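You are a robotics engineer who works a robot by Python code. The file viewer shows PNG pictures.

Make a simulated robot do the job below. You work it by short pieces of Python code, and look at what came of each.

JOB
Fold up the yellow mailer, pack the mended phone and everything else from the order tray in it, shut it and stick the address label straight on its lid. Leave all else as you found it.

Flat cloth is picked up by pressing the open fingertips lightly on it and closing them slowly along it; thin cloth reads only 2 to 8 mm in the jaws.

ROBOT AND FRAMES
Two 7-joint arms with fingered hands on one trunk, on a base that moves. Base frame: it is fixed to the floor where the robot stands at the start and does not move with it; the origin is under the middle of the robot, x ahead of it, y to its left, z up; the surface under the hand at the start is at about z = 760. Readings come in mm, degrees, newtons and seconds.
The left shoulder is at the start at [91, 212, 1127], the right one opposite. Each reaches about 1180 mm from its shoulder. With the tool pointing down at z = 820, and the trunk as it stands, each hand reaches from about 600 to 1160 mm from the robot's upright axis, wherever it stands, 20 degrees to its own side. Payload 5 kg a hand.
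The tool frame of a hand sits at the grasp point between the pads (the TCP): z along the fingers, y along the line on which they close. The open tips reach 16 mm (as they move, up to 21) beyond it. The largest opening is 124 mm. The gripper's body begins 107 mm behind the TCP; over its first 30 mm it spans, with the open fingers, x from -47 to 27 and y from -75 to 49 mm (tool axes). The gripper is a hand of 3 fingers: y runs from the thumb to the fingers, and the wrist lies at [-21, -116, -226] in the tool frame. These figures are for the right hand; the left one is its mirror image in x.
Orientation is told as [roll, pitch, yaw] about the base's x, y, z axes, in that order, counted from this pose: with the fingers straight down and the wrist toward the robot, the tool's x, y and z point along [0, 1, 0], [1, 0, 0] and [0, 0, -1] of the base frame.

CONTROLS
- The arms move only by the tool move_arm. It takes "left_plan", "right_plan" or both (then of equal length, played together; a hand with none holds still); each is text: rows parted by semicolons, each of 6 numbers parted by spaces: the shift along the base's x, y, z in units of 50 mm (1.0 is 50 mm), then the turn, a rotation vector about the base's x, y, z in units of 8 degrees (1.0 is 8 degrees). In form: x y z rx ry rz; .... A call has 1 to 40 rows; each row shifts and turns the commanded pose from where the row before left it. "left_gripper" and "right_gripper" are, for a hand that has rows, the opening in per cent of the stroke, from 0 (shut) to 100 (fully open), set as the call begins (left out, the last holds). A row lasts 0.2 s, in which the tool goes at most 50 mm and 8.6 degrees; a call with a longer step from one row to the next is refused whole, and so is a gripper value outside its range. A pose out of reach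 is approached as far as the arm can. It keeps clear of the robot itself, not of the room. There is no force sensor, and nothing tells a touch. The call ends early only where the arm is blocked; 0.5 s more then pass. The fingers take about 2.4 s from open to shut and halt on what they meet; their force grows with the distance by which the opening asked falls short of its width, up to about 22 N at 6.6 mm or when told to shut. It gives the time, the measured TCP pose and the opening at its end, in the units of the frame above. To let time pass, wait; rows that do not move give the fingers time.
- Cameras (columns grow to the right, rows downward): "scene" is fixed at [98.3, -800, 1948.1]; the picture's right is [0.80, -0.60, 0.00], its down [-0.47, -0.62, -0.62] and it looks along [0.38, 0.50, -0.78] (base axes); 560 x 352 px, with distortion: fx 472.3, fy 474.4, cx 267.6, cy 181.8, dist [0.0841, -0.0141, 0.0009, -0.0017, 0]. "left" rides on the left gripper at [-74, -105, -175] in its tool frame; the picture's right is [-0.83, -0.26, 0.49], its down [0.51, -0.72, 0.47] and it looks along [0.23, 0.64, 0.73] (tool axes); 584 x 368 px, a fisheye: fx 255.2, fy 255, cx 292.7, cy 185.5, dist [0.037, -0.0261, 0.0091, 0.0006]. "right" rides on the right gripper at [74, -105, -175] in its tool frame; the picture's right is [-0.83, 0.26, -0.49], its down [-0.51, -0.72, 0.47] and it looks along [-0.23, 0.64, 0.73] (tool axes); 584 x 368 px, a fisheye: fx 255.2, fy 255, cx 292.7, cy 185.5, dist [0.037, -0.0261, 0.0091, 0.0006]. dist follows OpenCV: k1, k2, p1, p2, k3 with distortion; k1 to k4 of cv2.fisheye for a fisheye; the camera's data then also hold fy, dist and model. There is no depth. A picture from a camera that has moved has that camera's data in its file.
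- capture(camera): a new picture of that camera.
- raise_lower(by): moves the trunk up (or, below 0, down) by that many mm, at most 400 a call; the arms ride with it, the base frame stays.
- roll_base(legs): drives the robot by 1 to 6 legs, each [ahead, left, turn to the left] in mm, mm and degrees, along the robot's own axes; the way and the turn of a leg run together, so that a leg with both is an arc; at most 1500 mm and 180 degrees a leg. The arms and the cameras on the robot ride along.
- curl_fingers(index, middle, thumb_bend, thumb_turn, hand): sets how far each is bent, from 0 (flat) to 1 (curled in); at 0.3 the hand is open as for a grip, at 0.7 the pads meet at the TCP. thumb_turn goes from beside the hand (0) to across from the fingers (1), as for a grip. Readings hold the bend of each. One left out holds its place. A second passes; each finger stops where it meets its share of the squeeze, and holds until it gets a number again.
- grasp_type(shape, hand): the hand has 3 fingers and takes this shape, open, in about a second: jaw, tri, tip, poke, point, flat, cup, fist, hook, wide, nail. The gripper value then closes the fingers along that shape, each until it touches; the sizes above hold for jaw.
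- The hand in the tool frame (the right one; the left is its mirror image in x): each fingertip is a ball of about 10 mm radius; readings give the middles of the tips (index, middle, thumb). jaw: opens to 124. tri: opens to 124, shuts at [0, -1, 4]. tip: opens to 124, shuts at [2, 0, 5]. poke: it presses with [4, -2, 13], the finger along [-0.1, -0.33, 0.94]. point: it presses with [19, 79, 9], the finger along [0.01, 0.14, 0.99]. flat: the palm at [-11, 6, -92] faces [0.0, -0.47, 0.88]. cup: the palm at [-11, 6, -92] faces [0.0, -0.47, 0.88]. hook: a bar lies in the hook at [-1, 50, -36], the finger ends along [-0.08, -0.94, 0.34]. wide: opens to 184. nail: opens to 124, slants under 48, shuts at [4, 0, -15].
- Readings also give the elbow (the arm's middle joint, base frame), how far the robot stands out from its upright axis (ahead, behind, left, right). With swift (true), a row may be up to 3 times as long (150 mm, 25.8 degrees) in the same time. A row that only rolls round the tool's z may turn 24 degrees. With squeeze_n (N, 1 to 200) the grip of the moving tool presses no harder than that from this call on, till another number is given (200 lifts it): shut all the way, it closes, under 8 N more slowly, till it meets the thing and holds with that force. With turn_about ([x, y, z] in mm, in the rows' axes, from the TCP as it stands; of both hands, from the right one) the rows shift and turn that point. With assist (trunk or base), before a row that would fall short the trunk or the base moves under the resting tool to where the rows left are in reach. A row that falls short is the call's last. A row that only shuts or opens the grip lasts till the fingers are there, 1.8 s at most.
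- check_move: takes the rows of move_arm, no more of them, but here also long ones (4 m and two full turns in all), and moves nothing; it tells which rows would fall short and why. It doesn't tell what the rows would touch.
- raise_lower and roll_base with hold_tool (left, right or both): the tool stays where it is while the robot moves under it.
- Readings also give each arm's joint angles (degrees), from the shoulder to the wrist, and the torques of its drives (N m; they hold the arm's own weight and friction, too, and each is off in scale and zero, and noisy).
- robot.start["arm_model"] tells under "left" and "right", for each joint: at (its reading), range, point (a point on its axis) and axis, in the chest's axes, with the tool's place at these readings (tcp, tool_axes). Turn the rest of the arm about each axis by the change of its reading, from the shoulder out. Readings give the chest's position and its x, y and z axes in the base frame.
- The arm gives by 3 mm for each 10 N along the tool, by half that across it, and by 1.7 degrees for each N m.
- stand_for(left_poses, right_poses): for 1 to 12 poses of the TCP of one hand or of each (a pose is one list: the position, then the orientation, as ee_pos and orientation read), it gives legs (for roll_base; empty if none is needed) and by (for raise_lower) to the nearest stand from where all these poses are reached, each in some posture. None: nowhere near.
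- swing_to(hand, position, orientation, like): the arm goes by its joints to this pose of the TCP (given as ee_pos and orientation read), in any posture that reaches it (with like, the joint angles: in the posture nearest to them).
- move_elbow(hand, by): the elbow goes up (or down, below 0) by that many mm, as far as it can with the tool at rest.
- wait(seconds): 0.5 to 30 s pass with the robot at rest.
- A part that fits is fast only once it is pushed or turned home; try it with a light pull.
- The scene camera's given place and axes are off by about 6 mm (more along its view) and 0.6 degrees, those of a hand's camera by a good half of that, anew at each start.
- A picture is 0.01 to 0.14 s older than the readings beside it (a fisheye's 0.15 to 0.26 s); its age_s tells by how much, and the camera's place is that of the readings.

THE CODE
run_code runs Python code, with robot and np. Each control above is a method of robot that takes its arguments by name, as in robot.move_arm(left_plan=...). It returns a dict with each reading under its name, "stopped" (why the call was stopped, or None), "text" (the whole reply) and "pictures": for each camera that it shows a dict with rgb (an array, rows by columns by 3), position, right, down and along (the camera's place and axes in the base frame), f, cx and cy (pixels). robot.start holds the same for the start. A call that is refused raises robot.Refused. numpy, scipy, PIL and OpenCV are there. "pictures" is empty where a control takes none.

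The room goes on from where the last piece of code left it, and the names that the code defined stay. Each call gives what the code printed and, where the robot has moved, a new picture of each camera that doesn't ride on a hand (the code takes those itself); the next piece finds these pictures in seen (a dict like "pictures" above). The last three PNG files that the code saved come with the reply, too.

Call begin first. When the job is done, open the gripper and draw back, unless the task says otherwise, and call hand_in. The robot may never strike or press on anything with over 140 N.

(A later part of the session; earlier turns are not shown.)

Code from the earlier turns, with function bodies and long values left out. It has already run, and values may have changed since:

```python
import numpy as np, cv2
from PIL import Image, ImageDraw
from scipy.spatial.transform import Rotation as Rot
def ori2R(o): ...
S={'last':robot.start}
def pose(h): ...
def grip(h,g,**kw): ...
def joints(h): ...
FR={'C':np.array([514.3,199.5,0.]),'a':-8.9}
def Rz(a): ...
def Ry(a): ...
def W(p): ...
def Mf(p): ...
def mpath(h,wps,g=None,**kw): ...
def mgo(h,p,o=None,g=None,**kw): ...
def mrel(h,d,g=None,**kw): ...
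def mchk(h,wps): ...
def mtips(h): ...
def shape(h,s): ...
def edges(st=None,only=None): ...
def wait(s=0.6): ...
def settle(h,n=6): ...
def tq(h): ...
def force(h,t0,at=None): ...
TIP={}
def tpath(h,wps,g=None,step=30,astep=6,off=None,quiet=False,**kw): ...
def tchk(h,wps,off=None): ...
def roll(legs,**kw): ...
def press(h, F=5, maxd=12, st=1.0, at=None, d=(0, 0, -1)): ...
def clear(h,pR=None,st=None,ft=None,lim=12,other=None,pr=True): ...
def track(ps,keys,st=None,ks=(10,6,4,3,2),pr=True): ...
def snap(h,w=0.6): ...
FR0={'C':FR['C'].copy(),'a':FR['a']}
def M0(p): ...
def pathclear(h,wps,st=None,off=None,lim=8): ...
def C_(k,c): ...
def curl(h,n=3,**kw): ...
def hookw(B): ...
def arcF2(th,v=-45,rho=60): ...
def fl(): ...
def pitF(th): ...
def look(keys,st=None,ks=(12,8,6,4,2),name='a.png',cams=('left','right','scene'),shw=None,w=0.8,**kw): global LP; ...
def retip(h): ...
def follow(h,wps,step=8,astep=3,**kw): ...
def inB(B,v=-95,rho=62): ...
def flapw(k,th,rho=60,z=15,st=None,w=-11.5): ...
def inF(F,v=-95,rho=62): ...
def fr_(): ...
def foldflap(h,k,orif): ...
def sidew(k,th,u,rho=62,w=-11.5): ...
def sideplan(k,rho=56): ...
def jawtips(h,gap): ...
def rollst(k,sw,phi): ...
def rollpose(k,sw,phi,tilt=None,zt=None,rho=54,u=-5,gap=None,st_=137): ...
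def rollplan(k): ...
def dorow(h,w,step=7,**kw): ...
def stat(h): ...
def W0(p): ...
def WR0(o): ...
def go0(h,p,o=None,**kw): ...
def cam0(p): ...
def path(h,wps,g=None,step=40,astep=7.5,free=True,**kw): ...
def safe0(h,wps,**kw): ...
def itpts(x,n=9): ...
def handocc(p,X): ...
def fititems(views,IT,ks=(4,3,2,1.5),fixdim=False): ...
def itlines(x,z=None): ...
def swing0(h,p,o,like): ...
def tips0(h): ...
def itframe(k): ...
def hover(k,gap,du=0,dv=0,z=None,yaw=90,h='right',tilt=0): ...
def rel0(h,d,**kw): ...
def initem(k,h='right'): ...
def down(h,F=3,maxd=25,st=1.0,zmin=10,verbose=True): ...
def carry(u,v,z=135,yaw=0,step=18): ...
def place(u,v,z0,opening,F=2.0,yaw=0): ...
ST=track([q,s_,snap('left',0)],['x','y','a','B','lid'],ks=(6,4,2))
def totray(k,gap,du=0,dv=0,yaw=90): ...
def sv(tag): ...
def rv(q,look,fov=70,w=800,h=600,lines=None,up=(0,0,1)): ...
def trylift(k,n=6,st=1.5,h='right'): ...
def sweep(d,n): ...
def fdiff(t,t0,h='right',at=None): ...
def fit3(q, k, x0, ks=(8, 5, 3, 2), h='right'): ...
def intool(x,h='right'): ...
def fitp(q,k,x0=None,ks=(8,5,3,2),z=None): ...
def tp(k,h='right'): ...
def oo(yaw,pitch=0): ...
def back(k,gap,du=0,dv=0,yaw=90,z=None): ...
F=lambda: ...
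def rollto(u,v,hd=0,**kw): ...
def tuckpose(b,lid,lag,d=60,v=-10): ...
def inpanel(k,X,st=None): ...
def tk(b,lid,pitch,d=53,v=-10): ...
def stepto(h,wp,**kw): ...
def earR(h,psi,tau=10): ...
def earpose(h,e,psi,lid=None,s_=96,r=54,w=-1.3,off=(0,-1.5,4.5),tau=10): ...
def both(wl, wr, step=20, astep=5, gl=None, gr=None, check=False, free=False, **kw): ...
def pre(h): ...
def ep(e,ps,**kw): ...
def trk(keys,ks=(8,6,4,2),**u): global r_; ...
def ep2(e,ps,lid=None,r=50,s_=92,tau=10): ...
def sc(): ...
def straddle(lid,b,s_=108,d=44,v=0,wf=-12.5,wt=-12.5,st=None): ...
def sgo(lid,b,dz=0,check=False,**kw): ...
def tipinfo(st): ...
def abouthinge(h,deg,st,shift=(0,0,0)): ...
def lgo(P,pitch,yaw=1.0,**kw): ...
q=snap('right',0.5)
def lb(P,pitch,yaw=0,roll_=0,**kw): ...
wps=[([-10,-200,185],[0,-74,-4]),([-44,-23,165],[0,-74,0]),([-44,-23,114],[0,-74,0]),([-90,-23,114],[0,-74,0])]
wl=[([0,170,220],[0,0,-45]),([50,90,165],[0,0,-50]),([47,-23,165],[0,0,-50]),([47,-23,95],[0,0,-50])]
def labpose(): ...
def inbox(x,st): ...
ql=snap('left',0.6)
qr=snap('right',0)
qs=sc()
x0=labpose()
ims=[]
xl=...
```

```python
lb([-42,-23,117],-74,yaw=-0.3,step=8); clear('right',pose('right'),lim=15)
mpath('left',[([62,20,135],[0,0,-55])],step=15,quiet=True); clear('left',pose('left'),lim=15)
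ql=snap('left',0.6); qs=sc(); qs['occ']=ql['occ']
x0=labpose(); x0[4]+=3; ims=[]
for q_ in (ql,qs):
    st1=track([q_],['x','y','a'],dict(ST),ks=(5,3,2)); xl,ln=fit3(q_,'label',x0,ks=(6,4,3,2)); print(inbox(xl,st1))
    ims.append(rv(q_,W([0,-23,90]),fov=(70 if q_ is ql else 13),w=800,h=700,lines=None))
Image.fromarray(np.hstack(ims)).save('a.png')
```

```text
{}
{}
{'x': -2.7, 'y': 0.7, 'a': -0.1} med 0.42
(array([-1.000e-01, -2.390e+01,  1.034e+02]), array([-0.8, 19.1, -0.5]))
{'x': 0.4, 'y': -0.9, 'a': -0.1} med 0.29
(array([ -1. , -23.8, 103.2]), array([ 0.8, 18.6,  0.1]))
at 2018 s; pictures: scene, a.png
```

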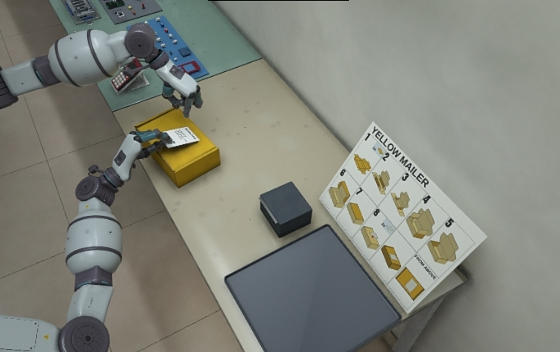

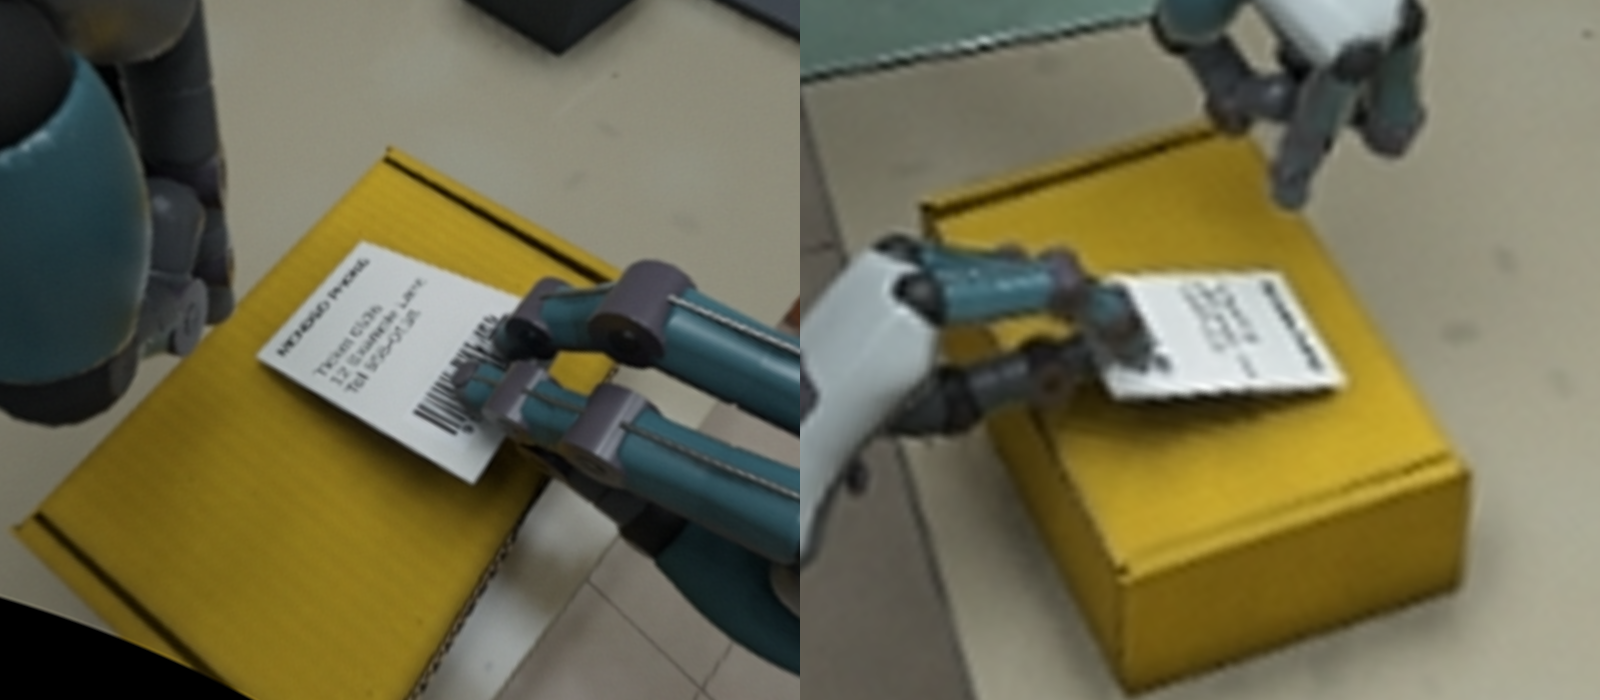

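```python
lb([-41,-22.5,108.5],-75.5,yaw=-0.2,step=2,astep=1,free=False); clear('right',pose('right'),lim=12)
TIP['left']=np.array(S['last']['left_fingertips'][0])
tpath('left',[([46,-23,112],[0,0,-55]),([46,-23,100],[0,0,-55])],step=8)
press('left',2.2,maxd=12,st=0.8)
ql=snap('left',0.5); xl,ln=fit3(ql,'label',labpose()+[0,0,0,0,1.5,0],ks=(6,4,3,2)); print(inbox(xl,dict(ST,x=-2.7,y=0.5)))
A=rv(ql,W([0,-23,90]),fov=70,w=800,h=700)
mrel('right',[0,0,3.5],g=9/1.24,step=1.2,free=False,quiet=True); wait(0.5); print(S['last']['right_finger_gap'],mtips('right').tolist())
mrel('right',[-22,0,0],step=3,free=False,quiet=True); mrel('right',[-50,0,8],step=8,quiet=True)
ql=snap('left',0.6); B=rv(ql,W([0,-23,90]),fov=70,w=800,h=700); Image.fromarray(np.hstack([A,B])).save('a.png')
print(mtips('left')[0],force('left',S['t0left']))
```

```text
{'F-thumb': 10, 'lid-thumb': 9, 'tuck-thumb': 10}
t=2021 left tip [ 46.8 -24.5  99.1] [ -0.3   0.2 -54.8] 
press left steps 8 f [ 0.5 -0.4  3.4] cmd [ 49.6 -20.   95.9] tips [[45.9, -24.4, 94.3], [56.7, -10.0, 155.4], [39.9, -22.0, 148.3]]
(array([  2.6, -24.8,  97.2]), array([ 0.2, 16.4, -0.4]))
12.1 [[-35.7, -12.8, 128.1], [-37.3, -36.4, 128.5], [-46.7, -21.4, 97.9]]
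[ 45.4 -24.9  94. ] [ 0.2 -0.3 -0.2]
at 2032 s; pictures: scene, a.png
```

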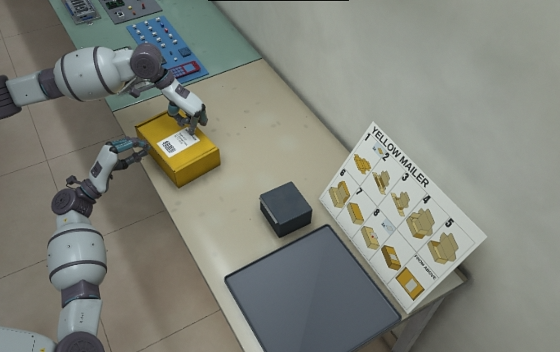

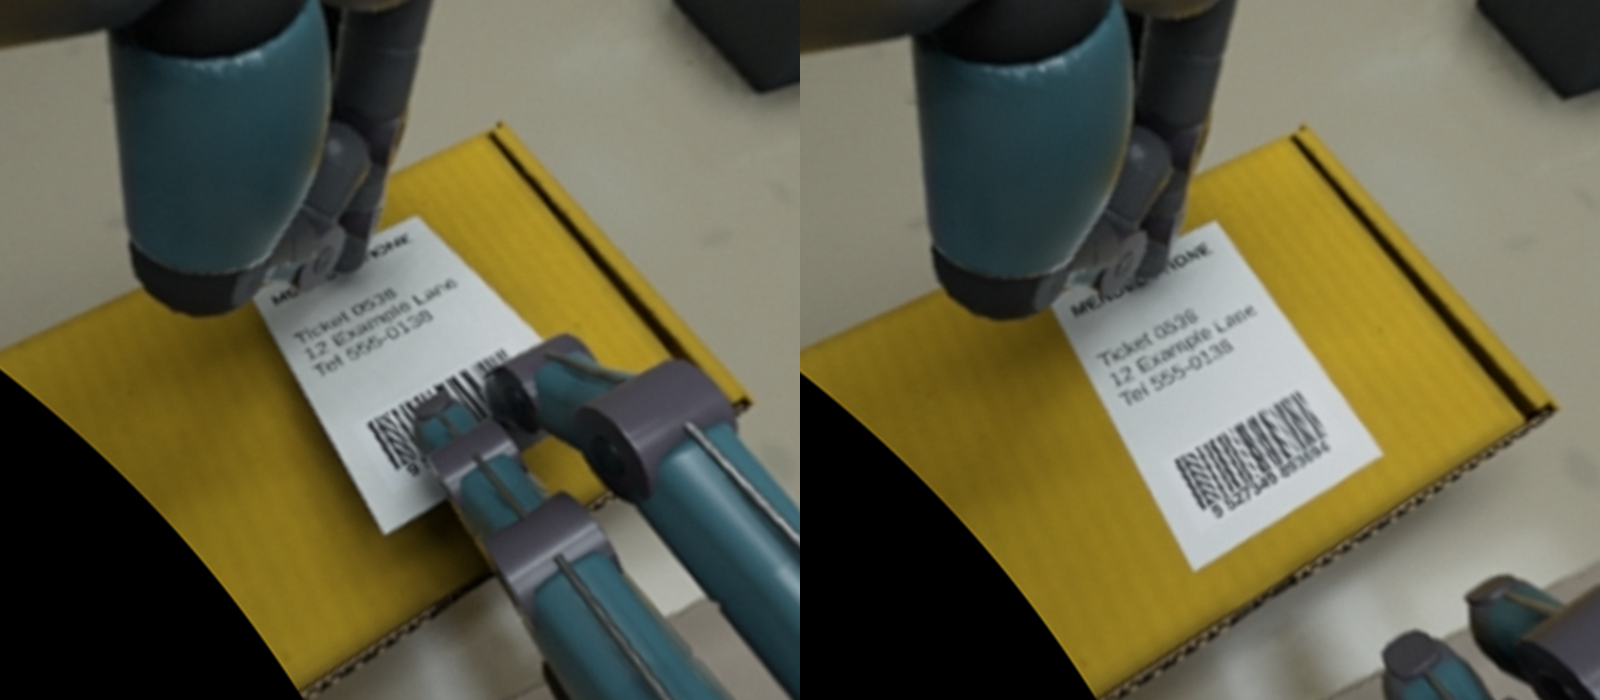

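```python
mpath('right',[([-150,-160,190],[0,-50,5]),([-110,-250,220],[0,-20,25])],g=100,step=20,quiet=True)
def labcheck(qs_):
    for q_ in qs_:
        st1=track([q_],['x','y','a'],dict(ST),ks=(5,3,2),pr=False); c=M0(W([0,-23,80]))
        x=fitp(q_,'label',[c[0],c[1],FR['a']-FR0['a']],ks=(7,5,3,2),z=80.2); print(inbox(np.r_[x[0],x[1],80,0,0,x[2]],st1),{k:round(st1[k],1) for k in 'xya'})
mrel('left',[0,0,25],step=8,quiet=True); mgo('left',[75,30,135],step=15,quiet=True)
ql=snap('left',0.6); qr=snap('right',0); labcheck([ql,qr])
Image.fromarray(np.hstack([rv(ql,W([0,-15,80]),fov=70,w=800,h=700),rv(qr,W([0,-15,80]),fov=50,w=800,h=700)])).save('a.png')
```

```text
(array([ -0.8, -21.7,  80. ]), array([ 0. ,  0. , -0.2])) {'x': -1.4, 'y': 0.3, 'a': 0.0}
(array([ -4.9, -23.2,  80. ]), array([0. , 0. , 0.9])) {'x': 1.5, 'y': -1.0, 'a': 0.4}
at 2038 s; pictures: scene, a.png
```

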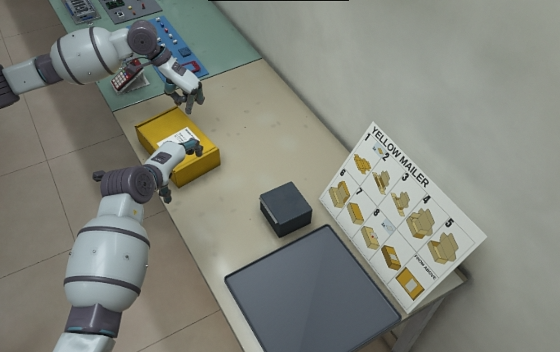

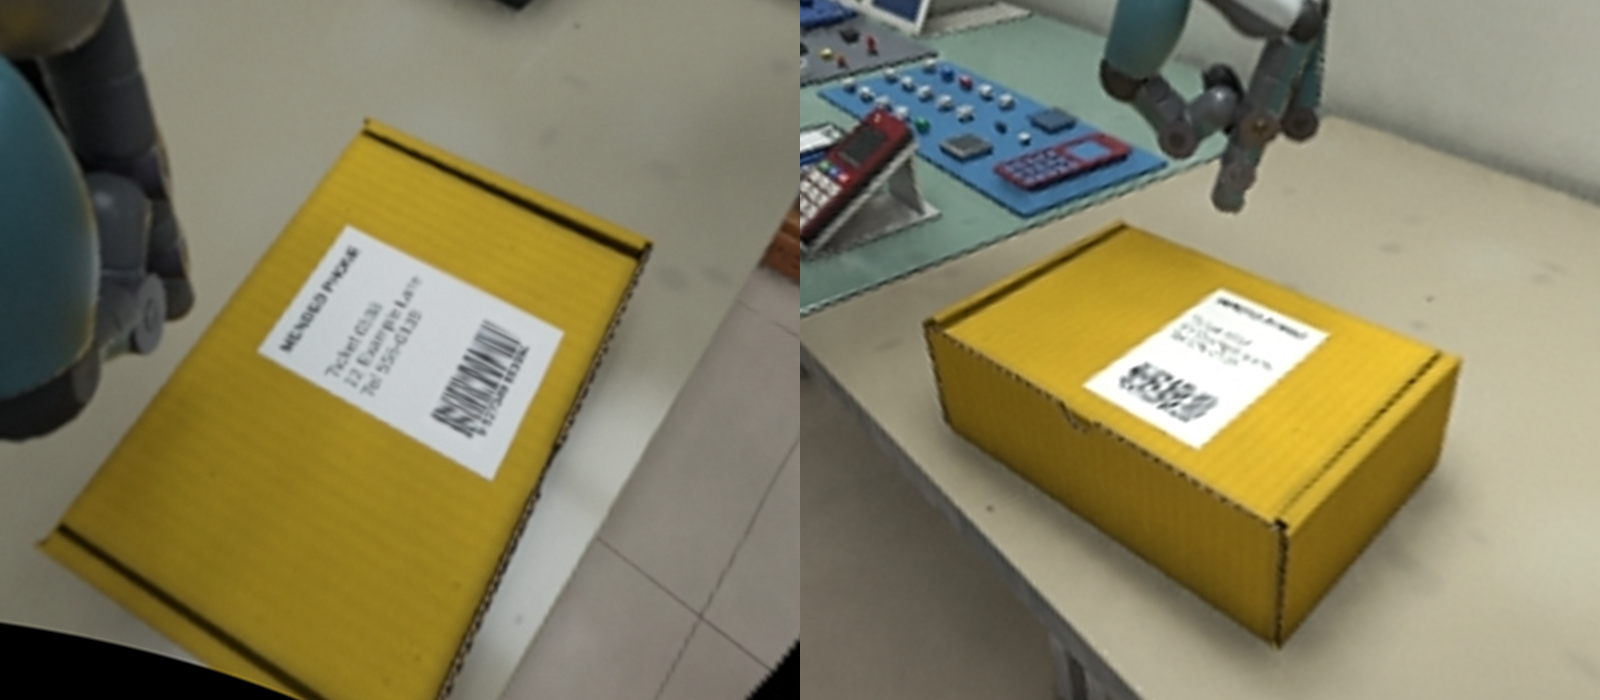

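```python
def pressat(u,v,Fm,hold=1.0):
    tpath('left',[([u,v,106],[0,0,-55])],step=14,quiet=True); tpath('left',[([u,v,96.5],[0,0,-55])],step=5,quiet=True,free=False)
    t0=tq('left').copy(); 
    for i in range(12):
        mrel('left',[0,0,-1.5],free=False,quiet=True); f=force('left',t0)
        if f[2]>Fm: break
    wait(hold); print((u,v),'f',f,'tip',mtips('left')[0])
    tpath('left',[([u,v,106],[0,0,-55])],step=5,quiet=True)
pressat(-2,-22.5,9,1.5)
mgo('left',[75,30,135],step=15,quiet=True); labcheck([snap('left',0.6)])
for u,v in [(42,-47),(42,2),(20,-22),(-2,4),(-2,-49),(-24,-22),(-46,2),(-46,-47),(-2,-22)]: pressat(u,v,7,0.7)
mgo('left',[75,30,135],step=15,quiet=True); ql=snap('left',0.6); qr=snap('right',0); labcheck([ql,qr]); trk(['x','y','a','lid'],ks=(5,3,2))
Image.fromarray(np.hstack([rv(ql,W([0,-15,80]),fov=70,w=800,h=700),rv(qr,W([0,-15,80]),fov=50,w=800,h=700)])).save('a.png')
```

```text
(-2, -22.5) f [0.  0.7 9.2] tip [ -0.8 -22.8  89.9]
(array([ -1., -22.,  80.]), array([ 0. ,  0. , -0.3])) {'x': -1.7, 'y': -0.3, 'a': -0.1}
(42, -47) f [ 2.4 -0.7  9.2] tip [ 43.4 -46.8  92.2]
(42, 2) f [1.4 0.5 8.2] tip [43.9  1.3 90.8]
(20, -22) f [0.8 0.8 7.6] tip [ 20.3 -22.   91.4]
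(-2, 4) f [0.8 1.4 7.5] tip [-1.7  3.4 91.4]
(-2, -49) f [2.  0.2 7.3] tip [ -0.7 -50.9  90.7]
(-24, -22) f [2.4 0.5 8.1] tip [-23.7 -21.7  89.2]
(-46, 2) f [ 1.8 -2.1  9.4] tip [-45.2   2.5  87.1]
(-46, -47) f [1.6 0.6 8.4] tip [-46.2 -47.5  88.3]
(-2, -22) f [-1.1  0.3  9.9] tip [ -3.8 -22.3  90. ]
(array([ -0.6, -21.2,  80. ]), array([ 0. ,  0. , -0.1])) {'x': -2.5, 'y': -0.9, 'a': -0.1}
(array([ -5. , -23.3,  80. ]), array([0., 0., 1.])) {'x': 1.3, 'y': -1.3, 'a': 0.4}
{'x': -0.8, 'y': -1.1, 'a': 0.2, 'lid': 92.1} med 0.38
at 2124 s; pictures: scene, a.png
```

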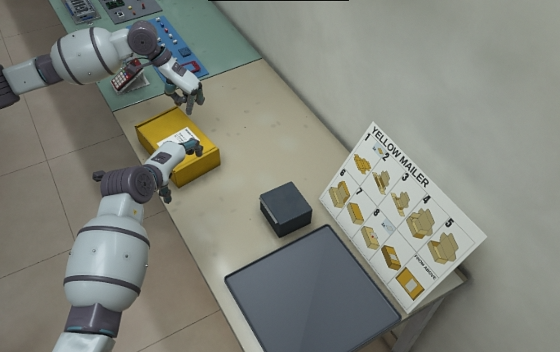

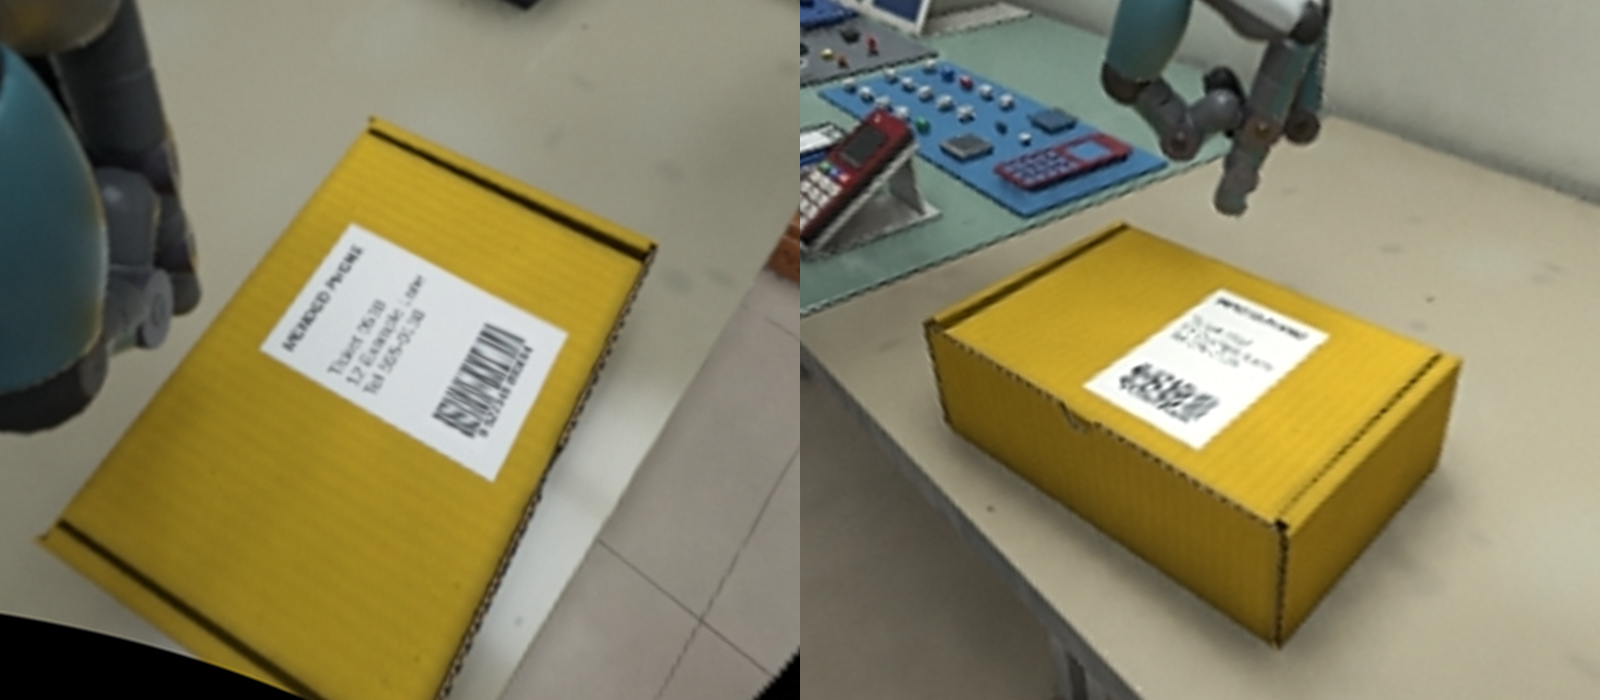

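```python
Rr=Rz(-55)@Ry(-30)@ori2R([0,0,0])
wps=[([-2,-12,125],Rr),([-2,-12,97],Rr)]
pathclear('left',wps,lim=8)
if tchk('left',wps):
    tpath('left',wps,step=10); press('left',3.5,maxd=12,st=1.0)
    mrel('left',[0,-20,0],step=2.5,free=False,quiet=True); print(mtips('left')[0],force('left',S['t0left']))
    mrel('left',[0,0,25],step=6,quiet=True)
    mgo('left',[75,30,135],[0,0,-55],step=15,quiet=True); ql=snap('left',0.6); qr=snap('right',0); labcheck([ql,qr])
```

```text
clear {}
every row is in reach
t=2127 left tip [ -3.4 -11.4  98.2] [  0.2 -30.  -54.9] 
press left steps 11 f [-0.1 -1.   4.4] cmd [-0.3 -6.7 87.6] tips [[-2.8, -13.2, 87.3], [-10.3, 25.7, 136.9], [-25.7, 10.6, 131.3]]
[ -2.3 -30.4  87.9] [-0.3  2.4  4.3]
(array([ -1.1, -21.8,  80. ]), array([ 0. ,  0. , -0.4])) {'x': -2.4, 'y': 1.3, 'a': -0.0}
(array([ -5.1, -23.3,  80. ]), array([0. , 0. , 1.1])) {'x': 1.5, 'y': -0.9, 'a': 0.4}
at 2139 s; pictures: scene
```

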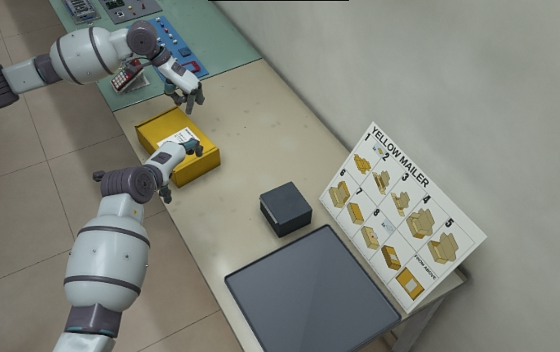

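```python
mpath('left',[([20,160,220],[0,0,-45]),([-200,270,260],[0,-15,-25])],step=22,quiet=True)
shape('left','jaw'); settle('left'); grip('left',100,quiet=True); 
mpath('right',[([-200,-270,260],[0,-15,25])],g=100,step=22,quiet=True)
wait(20)
trk(['x','y','a','lid'],ks=(5,3,2))
ql=snap('left',0); qr=snap('right',0); s1=sc(); labcheck([ql,qr])
s0=robot.start['pictures']['scene']['rgb']
up=lambda a:np.array(Image.fromarray(a).resize((840,528),Image.LANCZOS))
d=np.abs(s0.astype(int)-s1['rgb'].astype(int)).max(2).clip(0,85).astype(np.uint8)*3
Image.fromarray(np.vstack([np.hstack([up(s0),up(s1['rgb'])]),np.hstack([up(np.dstack([d]*3)),up(((s0.astype(int)+s1['rgb'])//2).astype(np.uint8))])])).save('a.png')
Image.fromarray(np.hstack([rv(ql,W([0,0,50]),fov=42,w=800,h=650),rv(qr,W([0,0,50]),fov=42,w=800,h=650)])).save('b.png')
print(S['last']['left_finger_gap'],S['last']['right_finger_gap'])
```

```text
jaw [0.33, 0.36, 0.35, 0.98] [[-4.8, 64.4, 5.5], [14.7, 62.2, 4.6], [0.3, -69.0, 3.1]] 111.4
left [0.3, 0.3, 0.3, 0.97] [[-8.8, 70.6, 3.7], [15.2, 71.2, 4.9], [-1.0, -71.8, 1.4]] 122.2
{'x': -0.2, 'y': -1.3, 'a': 0.2, 'lid': 92.9} med 0.34
(array([ -4.8, -20.7,  80. ]), array([ 0. ,  0. , -0.6])) {'x': -0.4, 'y': -1.7, 'a': -0.1}
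(array([ -5.1, -23.1,  80. ]), array([0. , 0. , 0.5])) {'x': -1.0, 'y': -1.1, 'a': 0.6}
122.2 118.7
at 2170 s; pictures: scene, a.png, b.png
```

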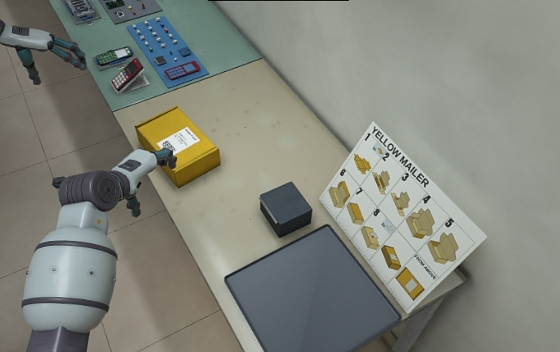

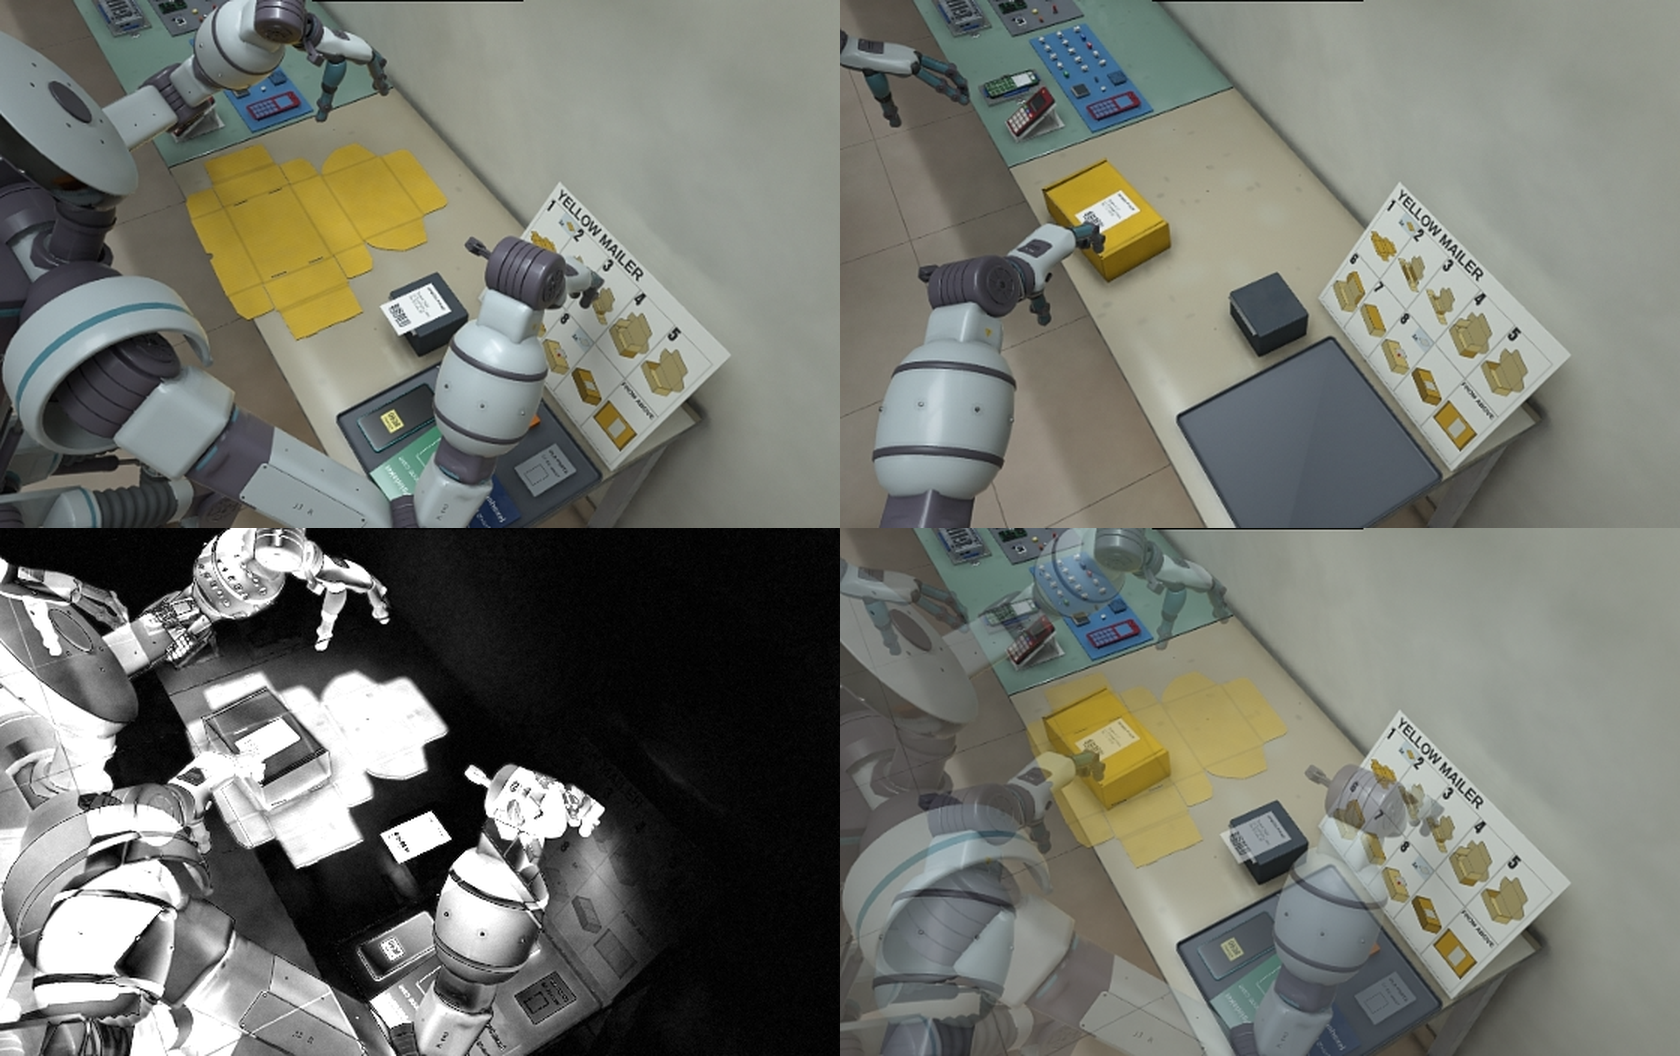

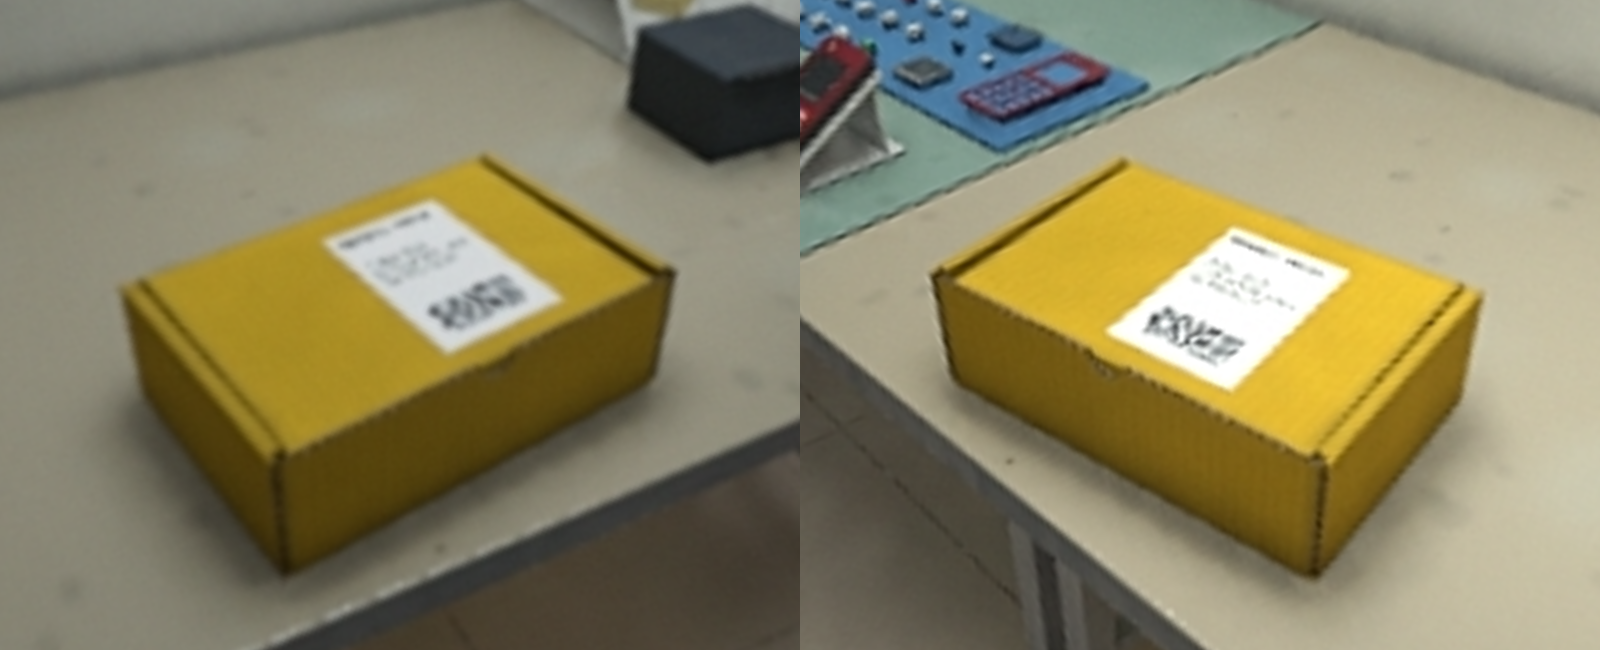

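Request:
hand_in()

```text
Handed in.
```

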